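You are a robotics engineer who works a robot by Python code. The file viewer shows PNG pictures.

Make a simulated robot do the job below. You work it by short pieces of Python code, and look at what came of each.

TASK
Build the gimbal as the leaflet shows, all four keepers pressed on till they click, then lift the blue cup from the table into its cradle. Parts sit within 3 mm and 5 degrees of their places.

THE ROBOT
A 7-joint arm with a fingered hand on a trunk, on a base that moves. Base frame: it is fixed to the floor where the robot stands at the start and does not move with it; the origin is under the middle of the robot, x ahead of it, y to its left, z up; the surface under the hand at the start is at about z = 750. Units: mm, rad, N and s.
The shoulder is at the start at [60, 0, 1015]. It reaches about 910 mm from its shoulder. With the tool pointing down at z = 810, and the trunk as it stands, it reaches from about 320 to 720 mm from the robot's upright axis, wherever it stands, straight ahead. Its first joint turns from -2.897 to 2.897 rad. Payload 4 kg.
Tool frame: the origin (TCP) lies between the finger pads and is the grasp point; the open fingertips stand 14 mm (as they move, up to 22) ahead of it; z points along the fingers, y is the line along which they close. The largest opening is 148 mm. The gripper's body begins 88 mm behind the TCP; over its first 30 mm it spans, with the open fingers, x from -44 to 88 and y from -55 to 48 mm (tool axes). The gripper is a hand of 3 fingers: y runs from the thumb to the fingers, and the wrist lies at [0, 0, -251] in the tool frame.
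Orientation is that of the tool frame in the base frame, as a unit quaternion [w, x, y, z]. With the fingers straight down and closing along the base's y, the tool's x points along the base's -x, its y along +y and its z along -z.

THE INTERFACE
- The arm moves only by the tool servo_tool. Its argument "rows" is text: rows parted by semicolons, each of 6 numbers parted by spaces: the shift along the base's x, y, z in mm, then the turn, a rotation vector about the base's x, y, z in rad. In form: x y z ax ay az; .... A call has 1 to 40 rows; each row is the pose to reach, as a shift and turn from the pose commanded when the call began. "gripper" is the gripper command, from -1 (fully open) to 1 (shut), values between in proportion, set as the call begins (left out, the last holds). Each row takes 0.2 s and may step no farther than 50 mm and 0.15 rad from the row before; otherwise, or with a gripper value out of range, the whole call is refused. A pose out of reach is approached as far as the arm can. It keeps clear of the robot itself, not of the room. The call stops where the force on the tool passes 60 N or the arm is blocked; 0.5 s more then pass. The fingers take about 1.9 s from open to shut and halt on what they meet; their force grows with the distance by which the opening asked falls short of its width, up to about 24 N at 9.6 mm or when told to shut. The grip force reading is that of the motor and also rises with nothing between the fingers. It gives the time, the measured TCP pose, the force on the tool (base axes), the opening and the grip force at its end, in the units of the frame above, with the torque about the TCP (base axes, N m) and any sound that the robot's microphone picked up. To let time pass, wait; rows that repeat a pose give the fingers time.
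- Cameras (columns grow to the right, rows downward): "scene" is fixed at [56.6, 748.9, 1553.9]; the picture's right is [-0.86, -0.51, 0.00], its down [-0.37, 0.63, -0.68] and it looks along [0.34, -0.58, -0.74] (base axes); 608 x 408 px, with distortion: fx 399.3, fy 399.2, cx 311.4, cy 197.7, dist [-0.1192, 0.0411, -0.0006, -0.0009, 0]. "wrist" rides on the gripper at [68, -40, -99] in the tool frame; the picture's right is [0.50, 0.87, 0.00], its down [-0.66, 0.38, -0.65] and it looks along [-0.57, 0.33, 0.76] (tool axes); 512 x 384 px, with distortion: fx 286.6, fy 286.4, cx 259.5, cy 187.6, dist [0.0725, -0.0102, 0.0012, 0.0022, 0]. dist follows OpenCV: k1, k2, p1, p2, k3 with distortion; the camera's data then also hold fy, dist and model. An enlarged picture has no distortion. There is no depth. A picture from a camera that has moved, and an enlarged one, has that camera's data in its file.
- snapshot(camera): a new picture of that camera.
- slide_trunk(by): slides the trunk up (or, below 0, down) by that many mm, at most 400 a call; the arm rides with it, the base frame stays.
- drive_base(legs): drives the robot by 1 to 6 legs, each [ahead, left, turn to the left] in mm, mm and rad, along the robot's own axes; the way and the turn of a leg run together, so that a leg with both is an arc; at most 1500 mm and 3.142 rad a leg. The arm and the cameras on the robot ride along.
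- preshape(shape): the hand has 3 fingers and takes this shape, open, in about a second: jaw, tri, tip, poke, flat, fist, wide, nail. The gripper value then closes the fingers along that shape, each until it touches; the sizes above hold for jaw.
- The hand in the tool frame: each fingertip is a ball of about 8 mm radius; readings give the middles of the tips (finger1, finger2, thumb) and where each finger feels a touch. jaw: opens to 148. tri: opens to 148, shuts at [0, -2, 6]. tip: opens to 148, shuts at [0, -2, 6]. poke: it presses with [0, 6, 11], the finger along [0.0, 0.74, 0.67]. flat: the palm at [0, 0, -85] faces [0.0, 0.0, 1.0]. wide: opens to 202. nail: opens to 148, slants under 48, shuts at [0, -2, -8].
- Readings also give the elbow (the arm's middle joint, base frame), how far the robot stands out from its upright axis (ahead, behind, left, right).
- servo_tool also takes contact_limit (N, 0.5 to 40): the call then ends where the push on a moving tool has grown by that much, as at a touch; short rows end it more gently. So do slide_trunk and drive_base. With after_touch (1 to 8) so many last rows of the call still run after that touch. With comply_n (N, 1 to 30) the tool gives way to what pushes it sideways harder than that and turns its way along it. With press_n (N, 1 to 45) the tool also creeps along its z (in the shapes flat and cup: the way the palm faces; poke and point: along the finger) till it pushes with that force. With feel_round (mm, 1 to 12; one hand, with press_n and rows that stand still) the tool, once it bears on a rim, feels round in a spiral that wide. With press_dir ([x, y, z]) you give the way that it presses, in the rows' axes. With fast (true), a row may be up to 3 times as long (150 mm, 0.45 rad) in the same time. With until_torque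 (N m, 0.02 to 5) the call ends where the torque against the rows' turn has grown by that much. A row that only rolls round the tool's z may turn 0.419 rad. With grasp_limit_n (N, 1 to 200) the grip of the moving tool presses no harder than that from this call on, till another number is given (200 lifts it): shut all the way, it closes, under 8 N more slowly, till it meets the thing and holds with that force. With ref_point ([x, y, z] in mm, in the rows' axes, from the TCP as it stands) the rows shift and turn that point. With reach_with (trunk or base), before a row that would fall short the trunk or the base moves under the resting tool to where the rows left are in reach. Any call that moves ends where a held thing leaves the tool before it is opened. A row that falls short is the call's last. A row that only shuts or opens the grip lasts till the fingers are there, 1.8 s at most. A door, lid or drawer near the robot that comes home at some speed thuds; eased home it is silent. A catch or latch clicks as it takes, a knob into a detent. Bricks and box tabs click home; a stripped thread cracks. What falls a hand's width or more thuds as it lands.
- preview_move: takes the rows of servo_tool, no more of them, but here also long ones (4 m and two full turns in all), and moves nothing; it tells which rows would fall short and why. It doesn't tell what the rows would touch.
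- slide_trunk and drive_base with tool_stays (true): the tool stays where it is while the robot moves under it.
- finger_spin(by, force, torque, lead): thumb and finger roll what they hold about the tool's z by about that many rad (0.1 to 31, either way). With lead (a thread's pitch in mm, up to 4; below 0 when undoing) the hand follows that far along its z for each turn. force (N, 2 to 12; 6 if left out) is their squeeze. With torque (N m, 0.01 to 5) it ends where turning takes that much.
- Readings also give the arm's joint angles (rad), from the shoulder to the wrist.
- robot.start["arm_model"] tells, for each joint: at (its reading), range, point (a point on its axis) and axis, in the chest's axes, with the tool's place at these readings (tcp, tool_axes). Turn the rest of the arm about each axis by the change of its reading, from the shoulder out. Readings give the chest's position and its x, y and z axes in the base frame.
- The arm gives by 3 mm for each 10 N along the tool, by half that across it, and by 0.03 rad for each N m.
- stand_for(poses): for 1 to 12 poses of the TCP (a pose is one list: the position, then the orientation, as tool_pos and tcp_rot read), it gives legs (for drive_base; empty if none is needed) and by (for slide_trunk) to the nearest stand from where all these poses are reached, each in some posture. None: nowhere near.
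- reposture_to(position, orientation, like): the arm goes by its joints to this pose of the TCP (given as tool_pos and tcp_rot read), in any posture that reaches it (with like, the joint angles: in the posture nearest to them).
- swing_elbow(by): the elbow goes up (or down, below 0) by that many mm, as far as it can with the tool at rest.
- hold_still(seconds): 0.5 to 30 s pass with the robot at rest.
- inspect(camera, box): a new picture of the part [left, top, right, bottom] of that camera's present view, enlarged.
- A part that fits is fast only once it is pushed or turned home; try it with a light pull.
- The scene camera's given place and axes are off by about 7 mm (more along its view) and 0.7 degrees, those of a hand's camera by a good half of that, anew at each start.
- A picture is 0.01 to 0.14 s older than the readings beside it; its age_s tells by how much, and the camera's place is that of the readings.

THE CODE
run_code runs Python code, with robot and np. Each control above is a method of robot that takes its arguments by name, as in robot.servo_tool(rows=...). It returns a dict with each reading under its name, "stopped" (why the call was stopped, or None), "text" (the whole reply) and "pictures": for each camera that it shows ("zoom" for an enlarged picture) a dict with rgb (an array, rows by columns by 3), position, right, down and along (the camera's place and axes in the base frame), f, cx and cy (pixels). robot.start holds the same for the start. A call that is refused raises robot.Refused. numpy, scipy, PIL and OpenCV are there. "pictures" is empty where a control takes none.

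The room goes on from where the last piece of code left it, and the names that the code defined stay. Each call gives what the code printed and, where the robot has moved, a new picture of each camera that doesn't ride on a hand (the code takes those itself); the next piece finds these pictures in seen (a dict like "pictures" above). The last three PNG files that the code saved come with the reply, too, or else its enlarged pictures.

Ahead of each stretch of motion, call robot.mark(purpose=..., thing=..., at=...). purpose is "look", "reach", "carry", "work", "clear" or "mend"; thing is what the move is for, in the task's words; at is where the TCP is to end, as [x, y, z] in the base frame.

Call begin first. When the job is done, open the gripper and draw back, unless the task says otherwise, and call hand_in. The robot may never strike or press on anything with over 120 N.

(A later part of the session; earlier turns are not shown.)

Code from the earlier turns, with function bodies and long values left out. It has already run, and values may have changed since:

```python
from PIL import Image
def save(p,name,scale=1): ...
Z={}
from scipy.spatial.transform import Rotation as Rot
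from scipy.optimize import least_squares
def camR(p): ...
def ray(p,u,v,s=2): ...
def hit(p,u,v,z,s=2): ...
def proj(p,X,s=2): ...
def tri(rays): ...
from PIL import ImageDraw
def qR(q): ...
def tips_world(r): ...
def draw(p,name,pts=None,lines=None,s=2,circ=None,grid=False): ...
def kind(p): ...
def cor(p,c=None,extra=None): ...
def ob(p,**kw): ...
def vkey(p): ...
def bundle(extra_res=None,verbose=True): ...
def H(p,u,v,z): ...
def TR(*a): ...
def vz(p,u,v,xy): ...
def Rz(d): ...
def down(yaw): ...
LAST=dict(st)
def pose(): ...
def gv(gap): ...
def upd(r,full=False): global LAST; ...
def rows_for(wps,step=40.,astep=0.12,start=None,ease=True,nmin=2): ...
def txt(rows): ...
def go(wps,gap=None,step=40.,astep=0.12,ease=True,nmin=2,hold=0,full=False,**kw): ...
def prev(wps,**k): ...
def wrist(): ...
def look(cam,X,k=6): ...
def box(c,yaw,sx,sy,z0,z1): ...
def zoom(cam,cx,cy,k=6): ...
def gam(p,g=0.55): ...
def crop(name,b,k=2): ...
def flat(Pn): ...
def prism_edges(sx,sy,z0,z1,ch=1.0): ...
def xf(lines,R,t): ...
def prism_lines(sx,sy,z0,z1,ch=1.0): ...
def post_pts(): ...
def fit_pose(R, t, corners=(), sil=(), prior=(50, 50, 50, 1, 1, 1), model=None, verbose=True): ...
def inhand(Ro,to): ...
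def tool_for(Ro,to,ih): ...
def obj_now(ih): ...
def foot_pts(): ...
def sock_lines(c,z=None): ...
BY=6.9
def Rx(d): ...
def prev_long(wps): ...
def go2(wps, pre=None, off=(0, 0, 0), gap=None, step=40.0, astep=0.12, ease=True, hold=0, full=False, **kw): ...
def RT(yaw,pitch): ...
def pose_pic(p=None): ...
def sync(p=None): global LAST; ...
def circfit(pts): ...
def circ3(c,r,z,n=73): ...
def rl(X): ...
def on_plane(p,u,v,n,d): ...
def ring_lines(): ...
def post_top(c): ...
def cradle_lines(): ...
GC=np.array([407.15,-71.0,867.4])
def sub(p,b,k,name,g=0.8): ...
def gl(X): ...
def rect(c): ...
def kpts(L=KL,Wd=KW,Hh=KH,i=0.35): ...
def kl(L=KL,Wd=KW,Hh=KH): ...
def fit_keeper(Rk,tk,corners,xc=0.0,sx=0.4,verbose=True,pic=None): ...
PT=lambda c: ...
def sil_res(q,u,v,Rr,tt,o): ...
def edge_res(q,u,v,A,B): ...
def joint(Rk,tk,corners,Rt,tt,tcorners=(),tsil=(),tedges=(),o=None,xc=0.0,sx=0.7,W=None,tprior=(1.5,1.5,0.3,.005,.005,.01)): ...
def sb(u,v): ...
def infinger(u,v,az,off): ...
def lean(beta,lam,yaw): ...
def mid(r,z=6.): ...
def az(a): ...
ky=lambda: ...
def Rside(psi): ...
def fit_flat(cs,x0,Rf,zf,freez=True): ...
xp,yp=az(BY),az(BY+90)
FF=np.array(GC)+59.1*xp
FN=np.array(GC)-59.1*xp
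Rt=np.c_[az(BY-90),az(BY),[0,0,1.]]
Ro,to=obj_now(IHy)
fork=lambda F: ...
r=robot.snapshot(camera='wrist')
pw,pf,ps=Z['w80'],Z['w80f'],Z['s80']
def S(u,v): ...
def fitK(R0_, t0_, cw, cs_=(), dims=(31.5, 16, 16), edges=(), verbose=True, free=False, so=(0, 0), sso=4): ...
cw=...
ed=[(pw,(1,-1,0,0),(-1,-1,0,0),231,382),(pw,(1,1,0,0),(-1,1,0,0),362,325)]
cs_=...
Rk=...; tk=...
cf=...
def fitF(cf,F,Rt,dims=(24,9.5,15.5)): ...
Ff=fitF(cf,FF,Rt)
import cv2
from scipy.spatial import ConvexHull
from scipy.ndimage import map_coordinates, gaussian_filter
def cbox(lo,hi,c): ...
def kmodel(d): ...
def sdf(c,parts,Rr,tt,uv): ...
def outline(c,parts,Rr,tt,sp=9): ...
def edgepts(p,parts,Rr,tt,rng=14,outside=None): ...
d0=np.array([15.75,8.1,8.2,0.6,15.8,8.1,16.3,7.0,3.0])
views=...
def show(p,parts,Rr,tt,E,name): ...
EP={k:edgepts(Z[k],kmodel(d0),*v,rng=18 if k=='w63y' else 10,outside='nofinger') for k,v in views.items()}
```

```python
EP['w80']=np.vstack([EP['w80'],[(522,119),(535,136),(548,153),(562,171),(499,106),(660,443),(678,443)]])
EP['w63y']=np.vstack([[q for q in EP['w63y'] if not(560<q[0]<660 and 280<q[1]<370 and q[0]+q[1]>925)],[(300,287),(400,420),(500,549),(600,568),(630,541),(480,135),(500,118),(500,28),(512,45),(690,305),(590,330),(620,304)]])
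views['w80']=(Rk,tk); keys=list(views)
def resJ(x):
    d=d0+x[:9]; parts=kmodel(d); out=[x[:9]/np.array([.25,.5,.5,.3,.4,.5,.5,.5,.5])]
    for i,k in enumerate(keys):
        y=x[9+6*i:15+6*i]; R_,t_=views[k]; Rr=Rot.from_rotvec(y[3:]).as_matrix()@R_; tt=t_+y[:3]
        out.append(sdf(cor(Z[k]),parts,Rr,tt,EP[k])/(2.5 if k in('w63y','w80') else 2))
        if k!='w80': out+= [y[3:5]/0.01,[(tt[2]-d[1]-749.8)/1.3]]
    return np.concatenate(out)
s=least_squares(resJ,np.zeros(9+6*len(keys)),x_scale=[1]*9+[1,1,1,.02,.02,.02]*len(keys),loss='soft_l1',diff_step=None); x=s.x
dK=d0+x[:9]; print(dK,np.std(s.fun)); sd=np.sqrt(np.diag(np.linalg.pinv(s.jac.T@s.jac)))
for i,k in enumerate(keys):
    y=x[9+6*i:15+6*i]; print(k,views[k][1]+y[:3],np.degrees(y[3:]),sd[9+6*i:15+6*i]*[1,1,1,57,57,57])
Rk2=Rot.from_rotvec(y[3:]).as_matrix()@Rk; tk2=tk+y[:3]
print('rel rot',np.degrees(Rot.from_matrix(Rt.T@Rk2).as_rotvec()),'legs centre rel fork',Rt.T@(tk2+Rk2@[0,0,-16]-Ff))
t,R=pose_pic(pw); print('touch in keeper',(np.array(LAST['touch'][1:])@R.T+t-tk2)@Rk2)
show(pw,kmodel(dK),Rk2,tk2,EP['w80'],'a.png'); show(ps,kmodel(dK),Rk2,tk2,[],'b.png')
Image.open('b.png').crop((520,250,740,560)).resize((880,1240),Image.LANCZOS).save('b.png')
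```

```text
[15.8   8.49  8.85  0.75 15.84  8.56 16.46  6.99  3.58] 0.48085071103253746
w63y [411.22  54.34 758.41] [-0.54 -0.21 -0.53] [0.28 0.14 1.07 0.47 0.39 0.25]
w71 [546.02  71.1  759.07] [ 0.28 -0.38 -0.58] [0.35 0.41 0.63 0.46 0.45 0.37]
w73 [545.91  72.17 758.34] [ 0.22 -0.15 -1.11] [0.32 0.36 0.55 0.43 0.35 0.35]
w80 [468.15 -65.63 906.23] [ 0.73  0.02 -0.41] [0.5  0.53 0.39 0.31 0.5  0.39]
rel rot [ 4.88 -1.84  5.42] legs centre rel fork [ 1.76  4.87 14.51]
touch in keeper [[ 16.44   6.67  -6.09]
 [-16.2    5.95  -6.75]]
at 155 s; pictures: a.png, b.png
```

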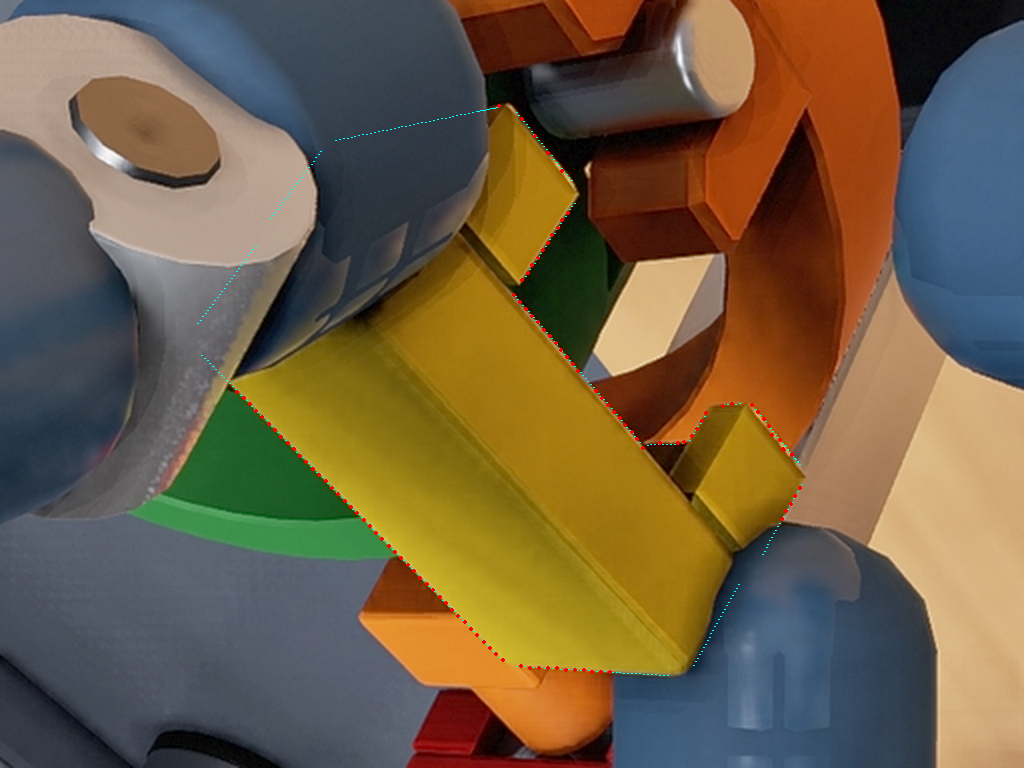

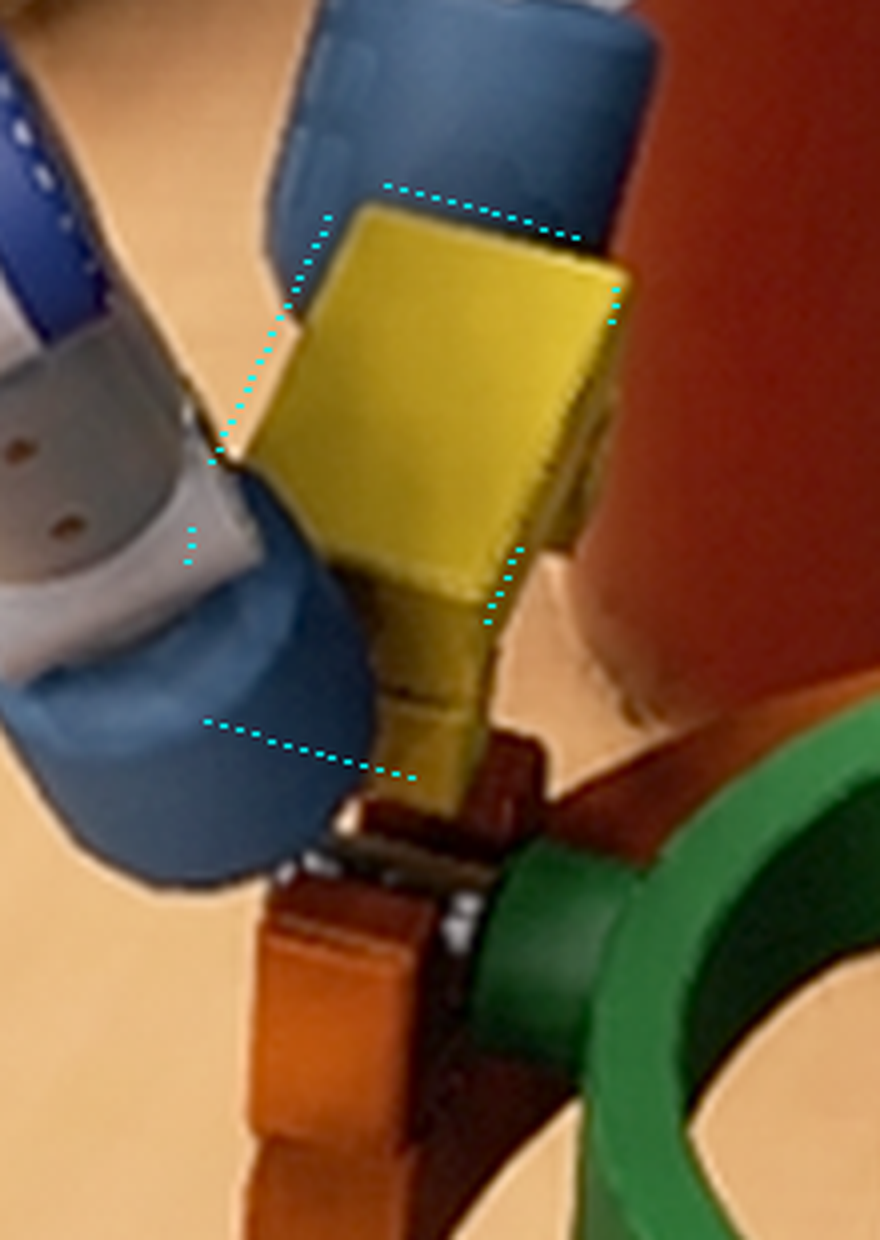

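```python
def fmodel(d): return [cbox((-d[0],-d[1],-30),(d[0],d[1],0),d[2])]
C4=lambda L,o=(520,250),k=4: np.array(L,float)/k+o
sK=C4([(355,228),(310,322),(255,445),(400,210),(500,235),(610,262),(496,660),(488,750),(390,798),(445,812),(622,330)])
sF=C4([(258,940),(250,1050),(248,1120),(546,765),(545,795),(505,733),(535,741)])
wF=np.array([(365,155),(330,212),(290,278),(520,636),(570,631),(615,627),(660,575),(690,515),(718,458),(468,597),(490,625)],float)
def relfit(pw,EPk,Rk,tk,pf,wF,wC,ps,sK,sF,F0,Rt,verbose=True):
    partsK=kmodel(dK); cw_,cf_,cs_=cor(pw),cor(pf),(cor(ps) if ps is not None else None)
    def un(x):
        return Rot.from_rotvec(x[3:6]).as_matrix()@Rk,tk+x[:3],F0+x[6:9],x[9:12],x[12:14],1+x[14],np.array([12,4.75,0.8])+x[15:18]
    def res(x):
        Rr,tt,F,dl,so,sc,df=un(x); pk=[V*sc for V in partsK]
        out=[x[6:9]/0.8,dl/1.0,so/4,[x[14]/0.008],x[15:18]/np.array([.15,.15,.3])]
        out.append(sdf(cw_,pk,Rr,tt-dl,EPk)/3)
        out.append(sdf(cf_,fmodel(df),Rt,F-dl,wF)/2.5)
        for m,u,v in wC: out.append((proj(cf_,F-dl+Rt@(np.array(m)*[df[0]-.3,df[1]-.3,1]))[0]-[u,v])/5)
        if cs_ is not None:
            out.append(sdf(cs_,pk,Rr,tt,sK+so)/1.2); out.append(sdf(cs_,fmodel(df),Rt,F,sF+so)/1.2)
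        return np.concatenate(out)
    s=least_squares(res,np.zeros(18),x_scale=[1,1,1,.02,.02,.02]+[1]*8+[.01,1,1,1],loss='soft_l1'); Rr,tt,F,dl,so,sc,df=un(s.x)
    if verbose:
        print('prior res',s.fun[:12].round(1),'\ntail',s.fun[12+len(EPk):].round(1)); print('dl',dl,'so',so,'sc',sc,'df',df,'F',F)
        print('rel rot',np.degrees(Rot.from_matrix(Rt.T@Rr).as_rotvec()),'legs centre rel fork',Rt.T@(tt+Rr@[0,0,-16.4]-F))
    return Rr,tt-dl,F-dl
Rk3,tk3,F3=relfit(pw,EP['w80'],Rk2,tk2,pf,wF,[((-1,1,-15.5),515,83),((1,1,-15.5),733,425)],ps,sK,sF,FF,Rt)
_=relfit(pw,EP['w80'],Rk2,tk2,pf,wF,[((-1,1,-15.5),515,83),((1,1,-15.5),733,425)],None,sK,sF,FF,Rt)
```

```text
prior res [ 0.   0.3  0.5 -0.1 -0.2 -1.4  0.1 -0.3  0.8 -0.3  0.5 -0.6] 
tail [-0.1 -0.2 -0.4 -0.4 -0.3 -0.   0.2  0.4  0.5  1.1  0.8  1.3  0.9  0.  -0.2 -1.1 -1.  -1.6  0.5  0.8  1.2 -1.7 -0.2  0.1 -0.  -1.5 -0.4  0.1 -0.2
 -0.5 -0.3 -0.7 -0.8]
dl [-0.08 -0.2  -1.38] so [ 0.42 -1.08] sc 1.0067493127159366 df [11.95  4.83  0.61] F [465.86 -63.68 875.93]
rel rot [ 4.83 -1.89  5.48] legs centre rel fork [ 3.47  2.62 12.12]
prior res [-0.2 -0.1  0.6  0.3  0.1 -0.8 -0.  -0.   0.  -0.1  0.9 -0.7] 
tail [-0.1 -0.2 -0.4 -0.4 -0.3 -0.1  0.1  0.3  0.4  0.8  0.4  1.3  1.3 -0.1  0. ]
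dl [ 0.26  0.07 -0.8 ] so [-0. -0.] sc 1.000000037815997 df [11.99  4.88  0.58] F [465.66 -63.94 875.96]
rel rot [ 4.87 -1.85  5.43] legs centre rel fork [ 2.41  3.94 13.14]
at 155 s; pictures: none, as the robot has not moved
```

```python
sync(pw); IHy=inhand(Rk3,tk3)
Tq,Rq=tool_for(Rt,F3+[0,0,16.4+2.5],IHy); print(Tq-pose()[0])
t,R=pose()
go([(Tq*[1,1,0]+[0,0,Tq[2]+3],Rq),(Tq,Rq)],step=6,astep=0.05,ease=False)
print(LAST['fingertips'],LAST.get('touch'))
Z['w84']=look('wrist',F3+[0,0,6],3.6); sync(Z['w84']); Ro,to=obj_now(IHy); print(Rt.T@(to-F3))
Z['s84']=look('scene',F3+[0,0,6],6)
E=edgepts(Z['w84'],kmodel(dK),Ro,to,rng=14,outside='nofinger'); EP['w84']=E
show(Z['w84'],kmodel(dK),Ro,to,E,'a.png'); sub(Z['s84'],(520,280,720,500),4,'b.png',0.7)
```

```text
[ -1.93   1.04 -11.27]
t 156.1 pos [484.  -62.2 887. ] rpy [ -16.12  -28.15 -141.93] F [0.2, 0.4, 0.0] M [-0.03, -0.05, 0.01] gap 34.2 grip 2.9 stop None {'touch': [None, [-17.6, 6.8, 5.6], [-3.7, -21.1, 6.5]], "joints allow a turn about the tool's z of": [2.793, -4.538]}
[[16.4, 9.2, 4.0], [-21.1, 13.6, 5.8], [-0.3, -25.8, 6.2]] [None, [-17.6, 6.8, 5.6], [-3.7, -21.1, 6.5]]
[ 0.63  0.33 17.93]
at 156 s; pictures: scene, a.png, b.png
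```

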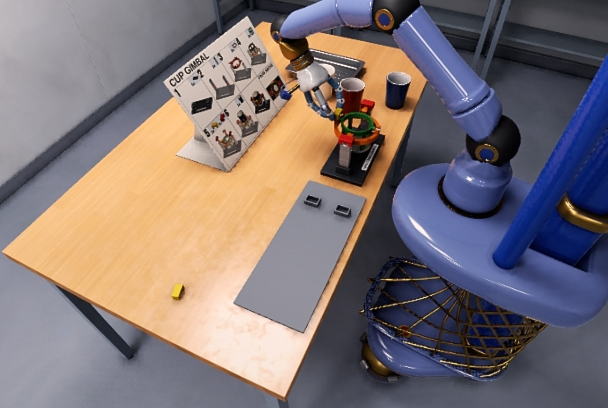

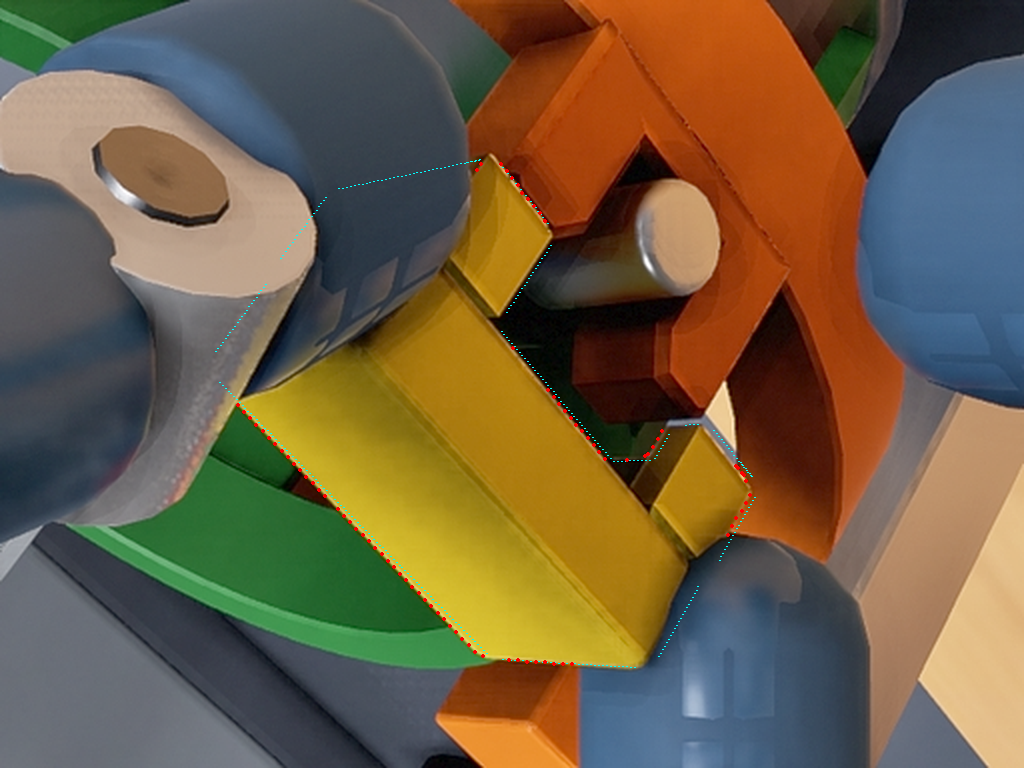

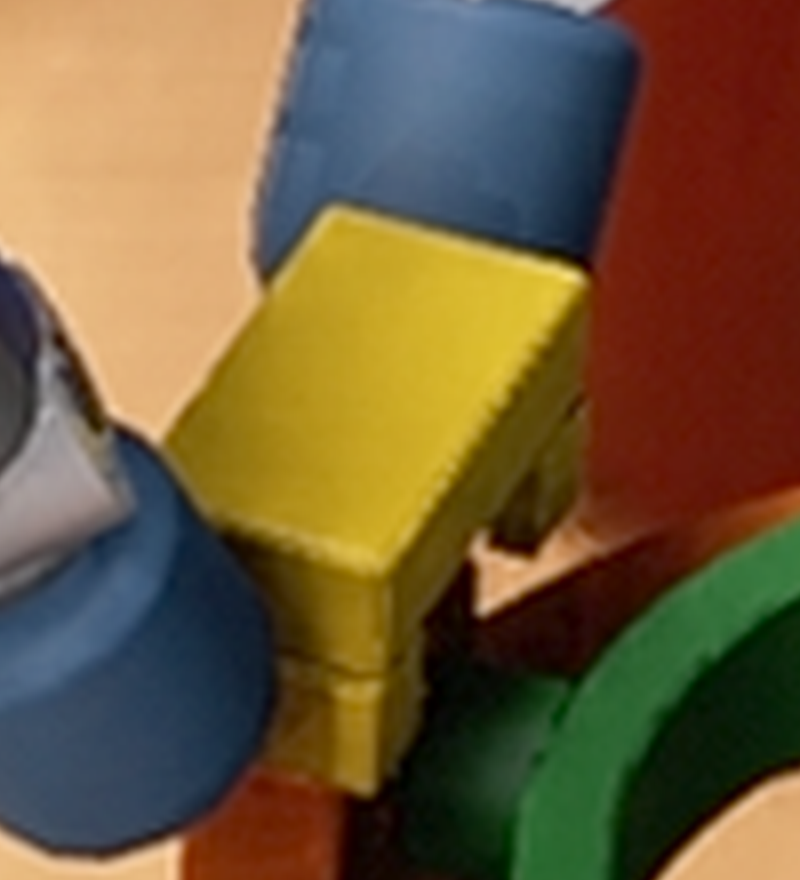

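```python
E=np.vstack([[q for q in EP['w84'] if not(590<q[0]<670 and 420<q[1]<470)],[(540,252),(525,276),(510,300),(520,343),(550,378),(580,415),(680,425),(695,425),(715,442),(735,470)]])
o=(520,280)
sK=C4([(315,225),(250,320),(172,432),(370,207),(470,234),(570,259),(588,310),(584,380),(580,460),(560,520),(270,774),(350,793),(395,765)],o)
sF=C4([(182,855),(180,878),(472,575),(474,605)],o)
wF=np.array([(515,62),(495,95),(474,130),(612,422),(660,420),(695,417),(725,378),(752,332),(778,290),(580,397),(596,416)],float)
Rk4,tk4,F4=relfit(Z['w84'],E,Ro,to,Z['w84'],wF,[((-1,1,-15.5),610,19),((1,1,-15.5),789,270)],Z['s84'],sK,sF,FF+[0,0,0.2],Rt)
_=relfit(Z['w84'],E,Ro,to,Z['w84'],wF,[((-1,1,-15.5),610,19),((1,1,-15.5),789,270)],None,sK,sF,FF+[0,0,0.2],Rt)
```

```text
prior res [ 0.2  0.1  0.4 -0.2 -0.  -0.6  0.1 -0.   1.3 -0.4  0.3  0.2] 
tail [ 0.7 -0.5 -1.8 -0.8 -0.7 -1.   0.2  0.2  0.6  2.5  2.5  1.   1.5  0.2 -0.2 -0.9 -1.3 -1.4  1.   0.9  1.2 -0.2 -0.1 -0.8 -0.8  1.6  1.  -0.6 -0.2
  0.  -0.6  0.2]
dl [-0.16 -0.04 -0.64] so [ 0.59 -0.1 ] sc 1.0103625501417148 df [11.94  4.79  0.86] F [465.97 -63.81 876.03]
rel rot [-0.25 -0.17 -0.98] legs centre rel fork [ 0.32 -0.59  2.11]
prior res [-0.2 -0.1  0.3  0.2  0.2 -0.4 -0.  -0.   0.  -0.6  1.4  0.1] 
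tail [ 0.6 -0.6 -2.  -0.9 -0.6 -0.9  0.4  0.3  0.7  1.6  1.6  1.1  1.9  0.1 -0.2]
dl [ 0.2   0.19 -0.36] so [-0. -0.] sc 1.0000000475287563 df [11.92  4.96  0.83] F [465.7  -64.02 875.92]
rel rot [-0.39  0.05 -1.24] legs centre rel fork [-0.71  1.19  3.07]
at 156 s; pictures: none, as the robot has not moved
```

```python
sync(Z['w84']); IHy=inhand(Rk4,tk4)
s_=Rt@np.array([0.0,0.1,0])
rows=np.array([np.r_[s_[:2],-z,0,0,np.radians(0.8)] for z in (1.5,3,4.5,6,7.3)])
r=upd(robot.servo_tool(rows=txt(rows),contact_limit=2))
Z['w86']=look('wrist',F3+[0,0,0],3.0); sync(Z['w86']); Ro,to=obj_now(IHy); print(Rt.T@(to-F4))
Z['s86']=look('scene',np.array(GC),5)
draw(cor(gam(Z['w86'],0.7)),'a.png',lines=xf(box((0,0),0,31.6,17,-16.4,0),Ro,to)+fork(F4)); draw(cor(Z['s86']),'b.png',lines=fork(FF)+fork(FN))
```

```text
t 157.6 pos [485.4 -63.1 879.9] rpy [ -15.98  -28.03 -141.38] F [0.1, 0.1, 1.1] M [-0.02, 0.03, 0.0] gap 33.5 grip 3.1 stop None {'touch': [None, [-17.6, 7.3, 6.3], [-2.6, -20.8, 5.4]], "joints allow a turn about the tool's z of": [2.793, -4.538]}
[0.43 0.63 9.57]
at 158 s; pictures: scene, a.png, b.png
```

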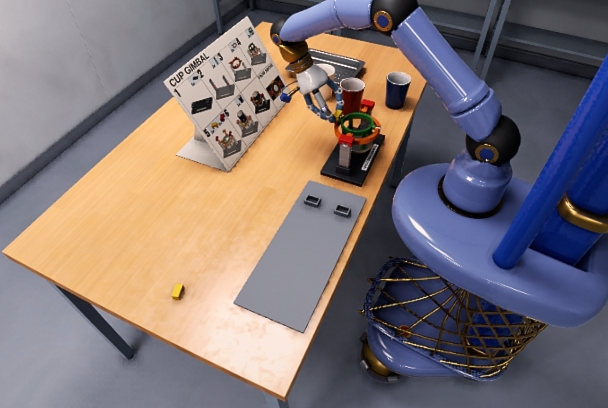

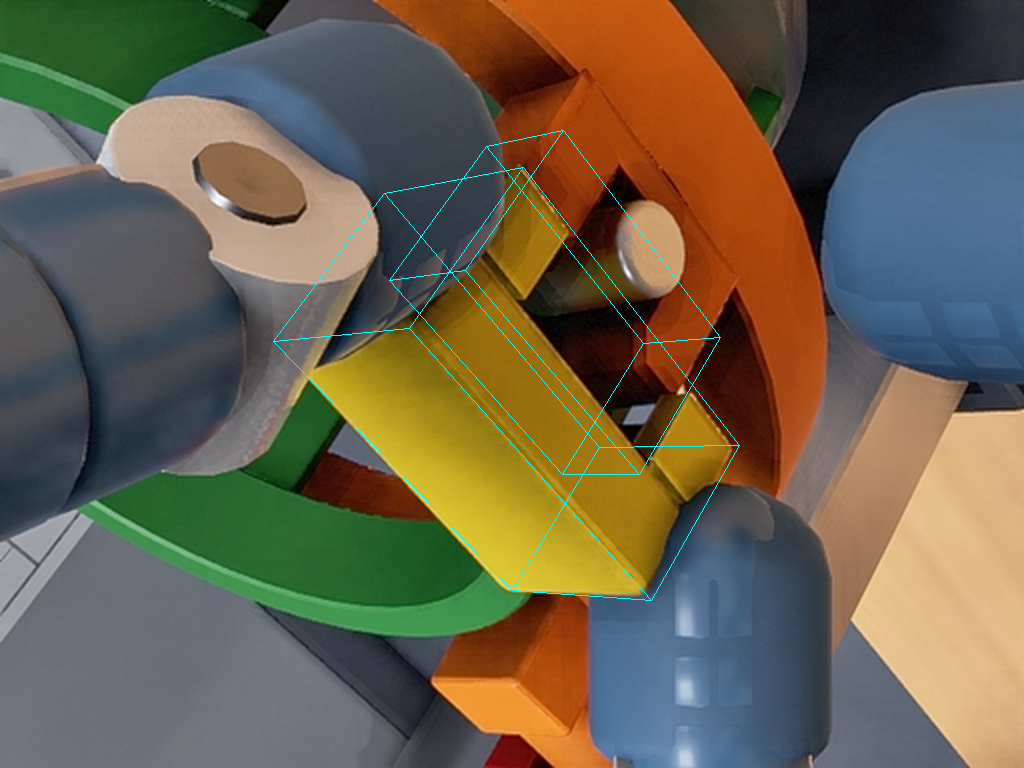

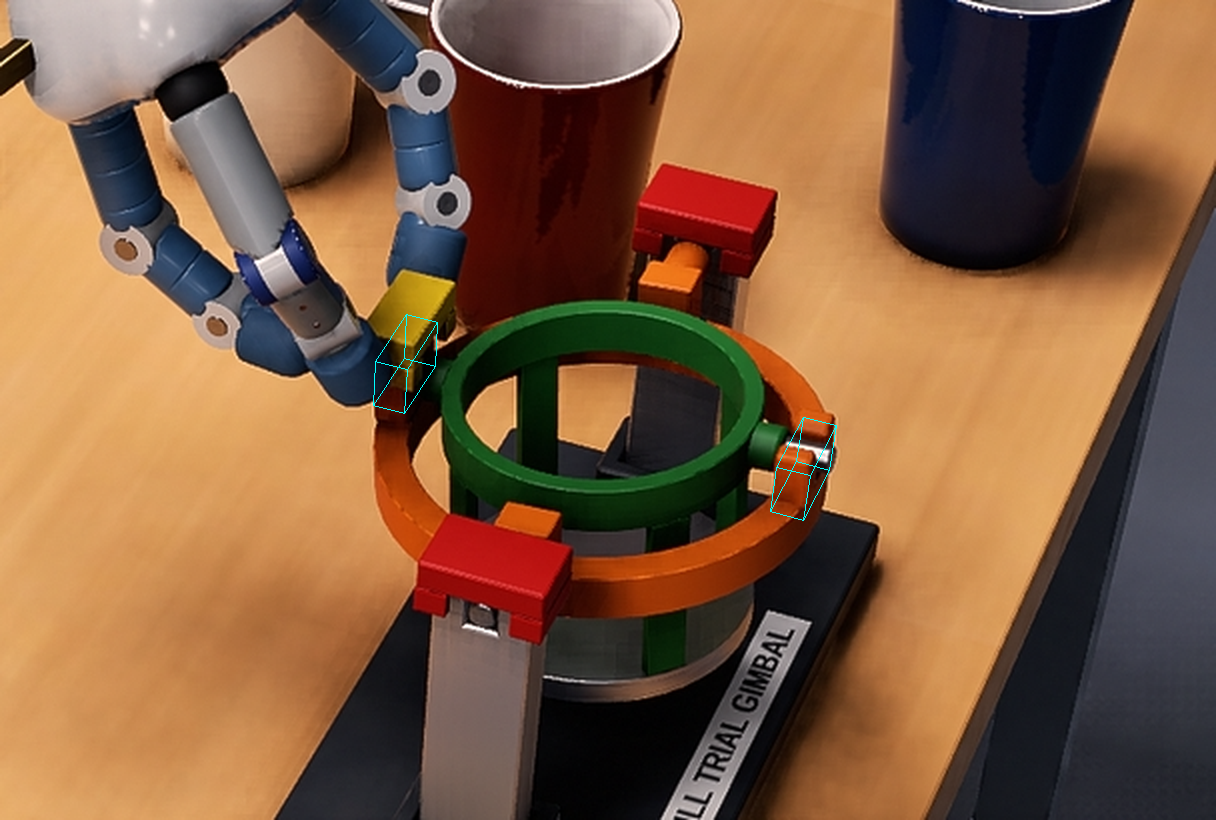

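```python
Z['w87']=look('wrist',F3+[0,0,-4],5); Z['s87']=look('scene',F3+[0,0,0],6)
E=edgepts(Z['w87'],kmodel(dK),Ro,to,rng=16,outside='nofinger'); EP['w87']=E
show(Z['w87'],kmodel(dK),Ro,to,E,'a.png'); sub(Z['s87'],(520,280,720,500),4,'b.png',0.6)
save(gam(Z['w87'],0.55),'c.png',2)
```

```text
at 158 s; pictures: a.png, b.png, c.png
```

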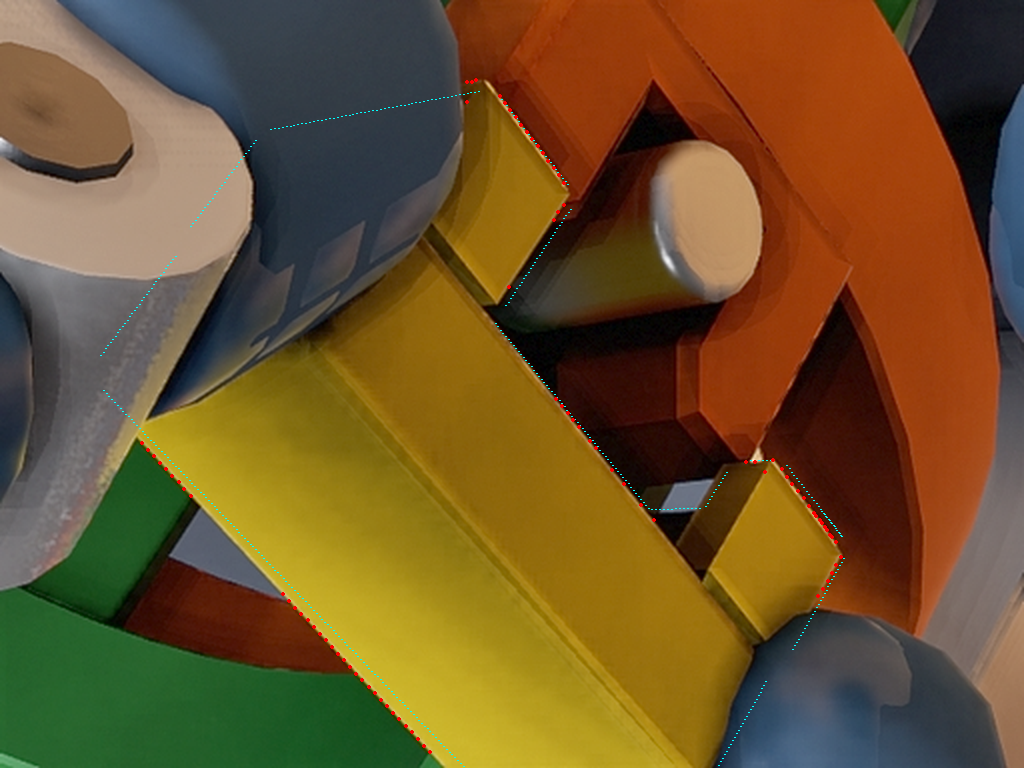

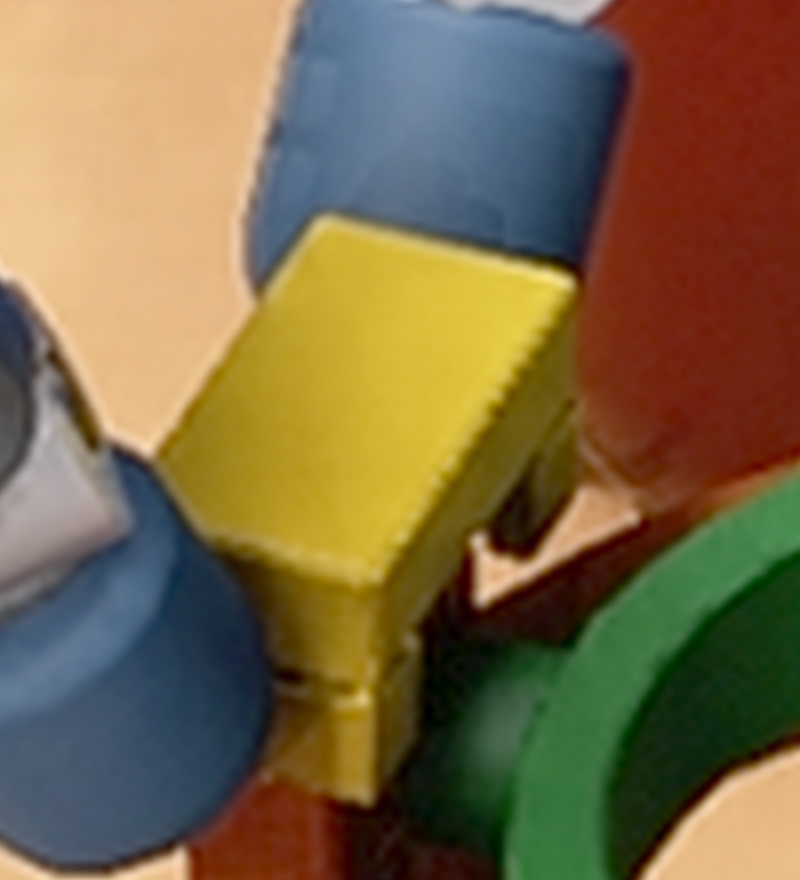

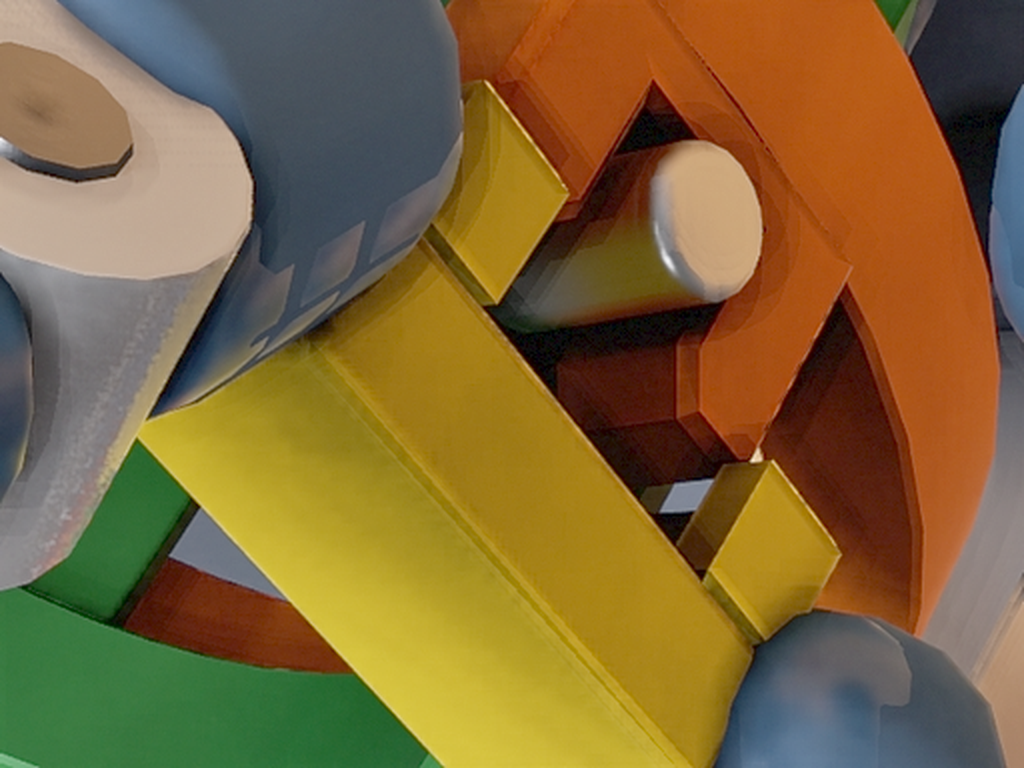

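```python
w6,w7,s7=Z['w86'],Z['w87'],Z['s87']
E6=edgepts(w6,kmodel(dK),Ro,to,rng=10,outside='nofinger')
E7=np.vstack([[q for q in EP['w87'] if not(640<q[0]<730 and 440<q[1]<530)],[(550,225),(530,255),(510,285),(735,464),(755,461)]])
o=(520,280)
sK=C4([(305,232),(240,335),(168,450),(360,217),(460,243),(560,270),(580,320),(577,390),(575,470),(555,520),(275,783),(350,803),(395,775)],o)
sF=C4([(190,858),(189,878),(468,570),(470,600)],o)
wF7=np.array([(770,432),(800,372),(835,308),(655,485),(700,479)],float)
wC=[(w6,(-1,1,-15.5),585,68),(w6,(1,1,-15.5),738,276),(w7,(1,1,-15.5),852,266)]
GCv=np.array(GC,float)
def tilt(th): return Rot.from_rotvec(th*yp).as_matrix()
def relfit2(EPs,Rk,tk,wFs,wC,ps,sK,sF,F0,Rt,contact=None,th0=0.08):
    partsK=kmodel(dK); cs_=(cor(ps) if ps is not None else None)
    def un(x):
        T=tilt(th0+x[18]); return Rot.from_rotvec(x[3:6]).as_matrix()@Rk,tk+x[:3],GCv+T@(F0-GCv)+x[6:9],x[9:12],x[12:14],1.005+x[14],np.array([11.95,4.8,0.8])+x[15:18],T@Rt
    def res(x):
        Rr,tt,F,dl,so,sc,df,Rf=un(x); pk=[V*sc for V in partsK]
        out=[x[6:9]/0.6,dl/1.0,so/3,[x[14]/0.008],x[15:18]/np.array([.15,.15,.3])]
        for p,E_ in EPs: out.append(sdf(cor(p),pk,Rr,tt-dl,E_)/4)
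        for p,E_ in wFs: out.append(sdf(cor(p),fmodel(df),Rf,F-dl,E_)/3)
        for p,m,u,v in wC: out.append((proj(cor(p),F-dl+Rf@(np.array(m)*[df[0]-.3,df[1]-.3,1]))[0]-[u,v])/5)
        if cs_ is not None:
            out.append(sdf(cs_,pk,Rr,tt,sK+so)/1.2); out.append(sdf(cs_,fmodel(df),Rf,F,sF+so)/1.2)
        if contact is not None:
            zz=[(Rf.T@(tt+Rr@np.array([sx*12,sy*5,-dK[6]*sc])-F))[2] for sx in(-1,1) for sy in(-1,1)]; out.append([(min(zz)-contact)/0.3])
        return np.concatenate(out)
    s=least_squares(res,np.zeros(19),x_scale=[1,1,1,.02,.02,.02]+[1]*8+[.01,1,1,1,.02],loss='soft_l1'); Rr,tt,F,dl,so,sc,df,Rf=un(s.x)
    print('prior res',s.fun[:12].round(1),'\ntail',s.fun[12+sum(len(e) for _,e in EPs):].round(1)); print('dl',dl,'so',so,'sc',sc,'df',df,'theta',np.degrees(th0+s.x[18]))
    print('rel rot',np.degrees(Rot.from_matrix(Rf.T@Rr).as_rotvec()),'legs centre rel fork',Rf.T@(tt+Rr@[0,0,-dK[6]*sc]-F),'\n')
    return Rr,tt-dl,F-dl,Rf
A_=relfit2([(w6,E6),(w7,E7)],Ro,to,[(w7,wF7)],wC,s7,sK,sF,FF+[0,0,.3],Rt)
B_=relfit2([(w6,E6),(w7,E7)],Ro,to,[(w7,wF7)],wC,s7,sK,sF,FF+[0,0,.3],Rt,contact=-0.1)
C_=relfit2([(w6,E6),(w7,E7)],Ro,to,[(w7,wF7)],wC,None,sK,sF,FF+[0,0,.3],Rt,contact=-0.1)
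Rr,tt,F,Rf=B_
pocket=[np.array([[-12.3,-5,-16.5],[12.3,-5,-16.5],[12.3,5,-16.5],[-12.3,5,-16.5],[-12.3,-5,-16.5]])]
draw(cor(gam(w7,0.55)),'a.png',lines=xf(box((0,0),0,23.9,9.6,-15.5,0),Rf,F)+xf(pocket,Rr,tt))
```

```text
prior res [ 0.5  0.2  0.2 -0.4 -0.9  0.2  0.1  0.6  0.8  0.5 -0.5 -0.2] 
tail [ 0.3  0.1  0.8 -0.2 -0.3  1.5  0.6  0.6 -0.2  0.8 -0.4 -0.4 -1.1 -1.9  1.4  0.9  0.2  0.3  0.1 -0.8 -1.6  0.5  0.8 -0.8 -0.4  0.  -0.4 -0.2]
dl [-0.44 -0.86  0.21] so [0.4  1.66] sc 1.0111879907004393 df [12.03  4.72  0.75] theta 5.192742387265316
rel rot [ 3.46 -1.12 -0.55] legs centre rel fork [ 1.12 -0.81 -0.4 ] 

prior res [ 0.4  0.2  0.  -0.4 -0.7  0.4  0.1  0.4  0.8  0.7 -0.9 -0.4] 
tail [ 0.1 -0.   0.6 -0.  -0.1  1.6  0.5  0.7 -0.4  0.8 -0.7 -0.5 -1.2 -2.1  1.4  0.9  0.2  0.5  0.2 -0.7 -1.5  0.4  0.7 -0.7 -0.2  0.2 -0.5 -0.3 -2. ]
dl [-0.37 -0.74  0.39] so [0.37 1.22] sc 1.011643469970315 df [12.05  4.67  0.69] theta 5.138680697667975
rel rot [ 3.38 -1.08 -0.6 ] legs centre rel fork [ 1.04 -0.73 -0.18] 

prior res [ 0.1  0.2  0.  -0.1 -0.4 -0.  -0.   0.   0.2  0.8  0.  -0.3] 
tail [ 0.1  0.1  1.  -0.3 -0.2  1.4  0.8  0.4 -0.2  0.4 -0.4  0.1]
dl [-0.09 -0.39 -0.03] so [-0.  0.] sc 1.0063009822801832 df [12.07  4.8   0.7 ] theta 5.771711040525625
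rel rot [ 3.79 -1.12 -0.54] legs centre rel fork [0.46 0.17 0.48]
at 158 s; pictures: a.png
```

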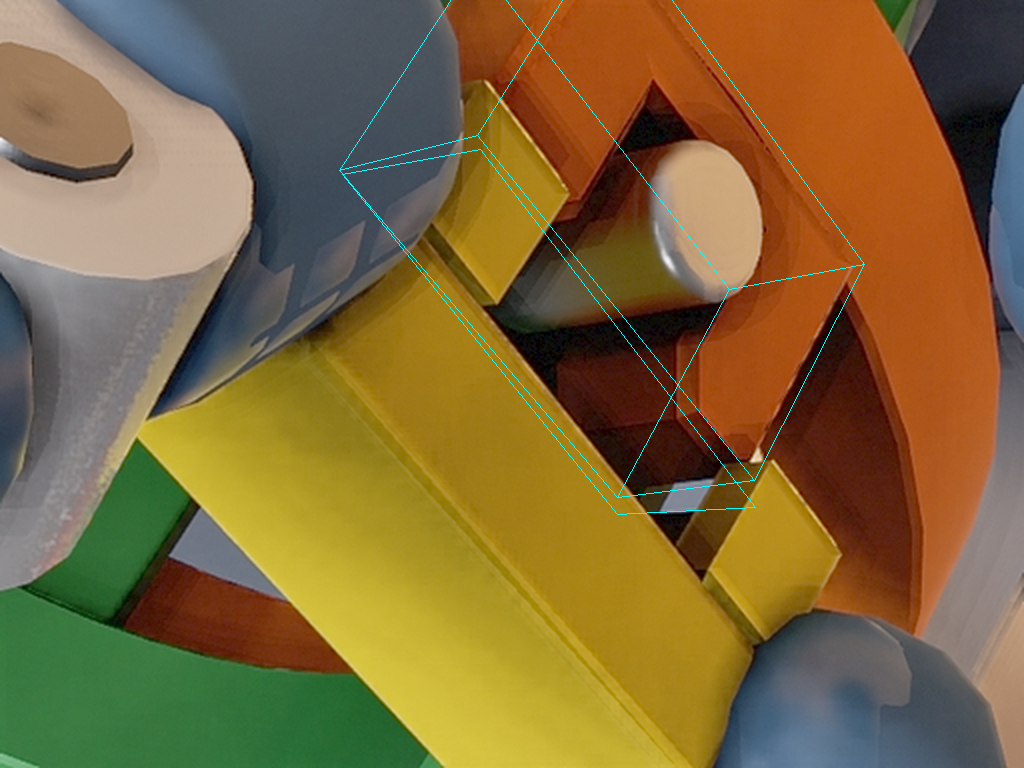

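```python
def frows(L,Rt): return np.array([np.r_[Rt@np.array(x,float),0,0,0] for x in L])
r=upd(robot.servo_tool(rows=txt(frows([(-0.4,0,0.3),(-0.8,0.1,0.6),(-1.2,0.2,0.8),(-1.5,0.3,1.0)],Rt))))
Z['w89']=look('wrist',F3+[0,0,-2],4.2); sync(Z['w89']); Ro,to=obj_now(IHy); print(Rt.T@(to-F4))
Z['s89']=look('scene',np.array(GC),5)
save(gam(Z['w89'],0.55),'a.png',2); draw(cor(Z['s89']),'b.png',lines=fork(FF)+fork(FN))
```

```text
t 158.9 pos [484.5 -62.2 881.7] rpy [ -15.98  -28.03 -141.38] F [0.0, 0.2, 0.9] M [0.03, 0.0, 0.01] gap 34.1 grip 1.6 stop None {'touch': [None, [-17.7, 7.6, 6.4], [-3.2, -21.4, 5.9]], "joints allow a turn about the tool's z of": [2.793, -4.538]}
[-0.61 -0.93 12.15]
at 159 s; pictures: scene, a.png, b.png
```

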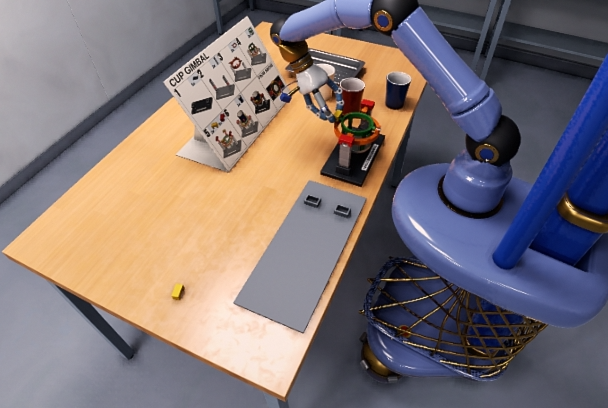

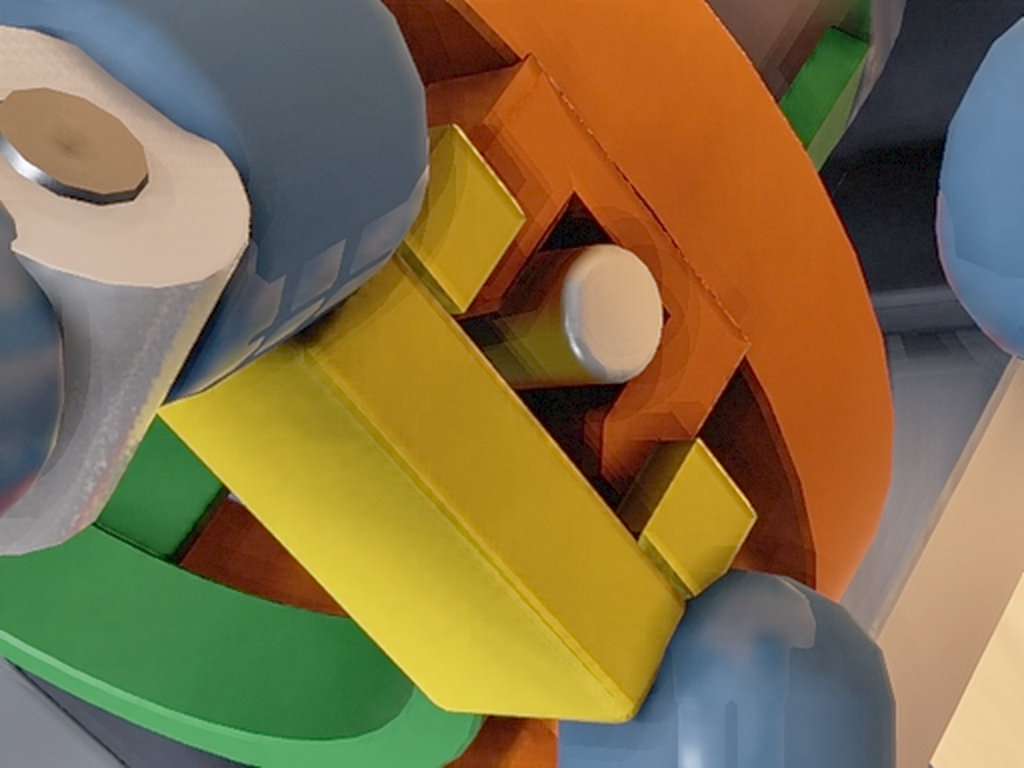

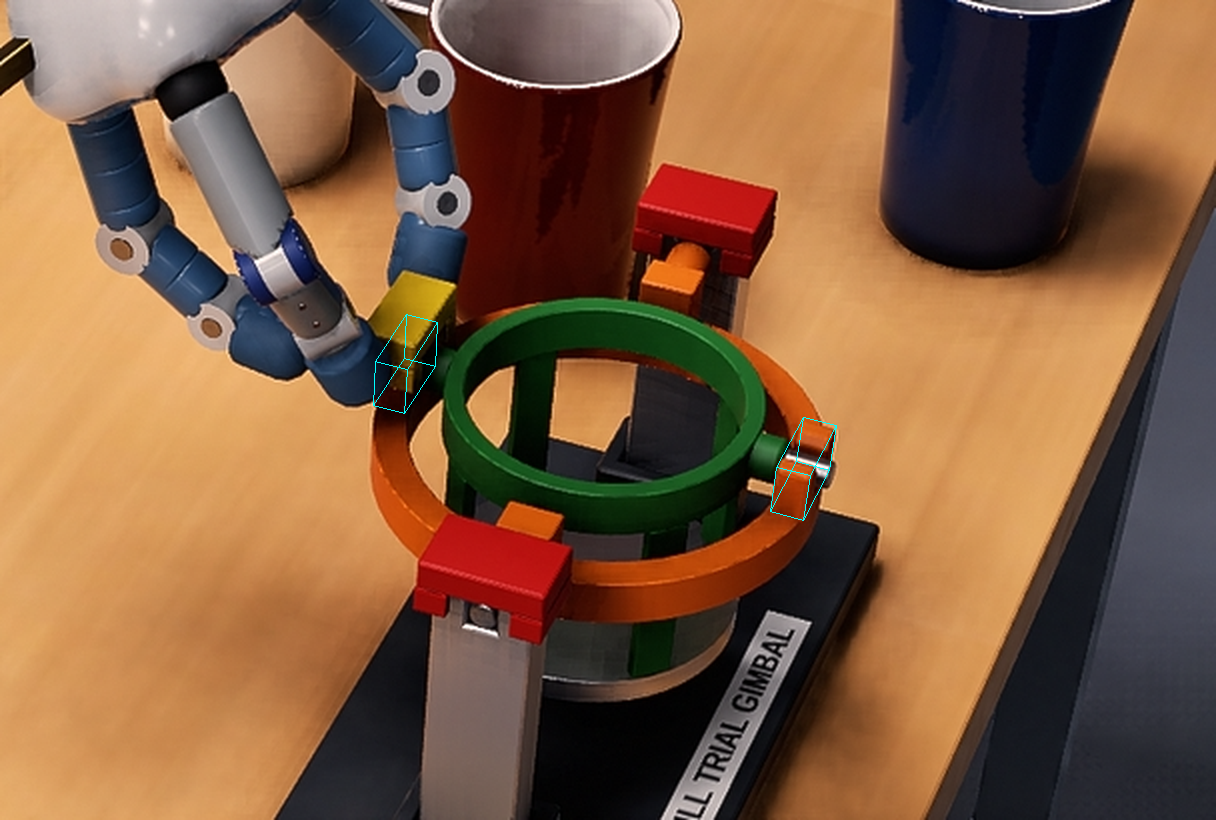

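```python
p=Z['s63y2']
R2=Rz(114); t2=np.array([539,538,766.3])
pts2=np.array([(590,326),(565,385),(538,447),(610,316),(660,322),(680,342),(692,372),(545,492),(570,507),(620,510),(536,470),(683,390)],float)
def res(x): return np.r_[sdf(cor(p),kmodel(dK),Rz(x[2]),np.array([x[0],x[1],766.3]),pts2)]
s=least_squares(res,[539,538,114],loss='soft_l1'); print(s.x,s.fun.round(1))
t2=np.array([s.x[0],s.x[1],766.3]); psi2=s.x[2]
show(p,kmodel(dK),Rz(psi2),t2,pts2,'a.png')
def mid1(r,z=6.): return np.array([0.433*r,-0.25*r,z])
for lam in (19,22):
    R2p=lean(psi2+90,lam,psi2-120); T2p=t2+[0,0,-4.5]-R2p@mid1(26)
    Ro_=lean(BY+180,lam,BY-30); Ri_=lean(BY,lam,BY+150)
    print(lam,T2p)
    prev_long([(pose()[0]+[10,60,40],lean(0,20,-120)),(T2p+[0,0,30],R2p),(T2p,R2p),(np.array([450,200,930]),lean(190,lam,-15)),(FN+[0,0,8]-Ro_@mid1(26),Ro_)])
    prev_long([(pose()[0]+[10,60,40],lean(0,20,-120)),(T2p,R2p),(np.array([450,200,930]),lean(100,lam,-100)),(FN+[0,0,8]-Ri_@mid1(26),Ri_)])
```

```text
[538.44 540.4  112.88] [-2.3 -1.8 -0.6  2.7  3.   0.6 -0.3  2.6  3.2 -0.3  1.9 -2.1]
19 [547.96 544.42 771.71]
every row is in reach
fingertips at the last pose, as now bent (base frame): [[348.0, -60.0, 885.0], [382.0, -74.0, 896.0], [350.0, -102.0, 883.0]]
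every row is in reach
fingertips at the last pose, as now bent (base frame): [[347.0, -97.0, 885.0], [313.0, -82.0, 896.0], [345.0, -55.0, 883.0]]
22 [547.47 544.22 772.23]
would fall short: row 5 (row 5: joint 4 at its end (1 is at the shoulder); short by 72.0 mm and 0.035 rad; the last pose is in reach with the trunk moved by -50.0 mm; with reach_with the robot looks for a place from which the rows are in reach)
fingertips at the last pose, as now bent (base frame): [[348.0, -60.0, 885.0], [382.0, -74.0, 897.0], [350.0, -101.0, 883.0]]
every row is in reach
fingertips at the last pose, as now bent (base frame): [[348.0, -97.0, 885.0], [313.0, -82.0, 897.0], [345.0, -55.0, 883.0]]
at 159 s; pictures: scene, a.png
```

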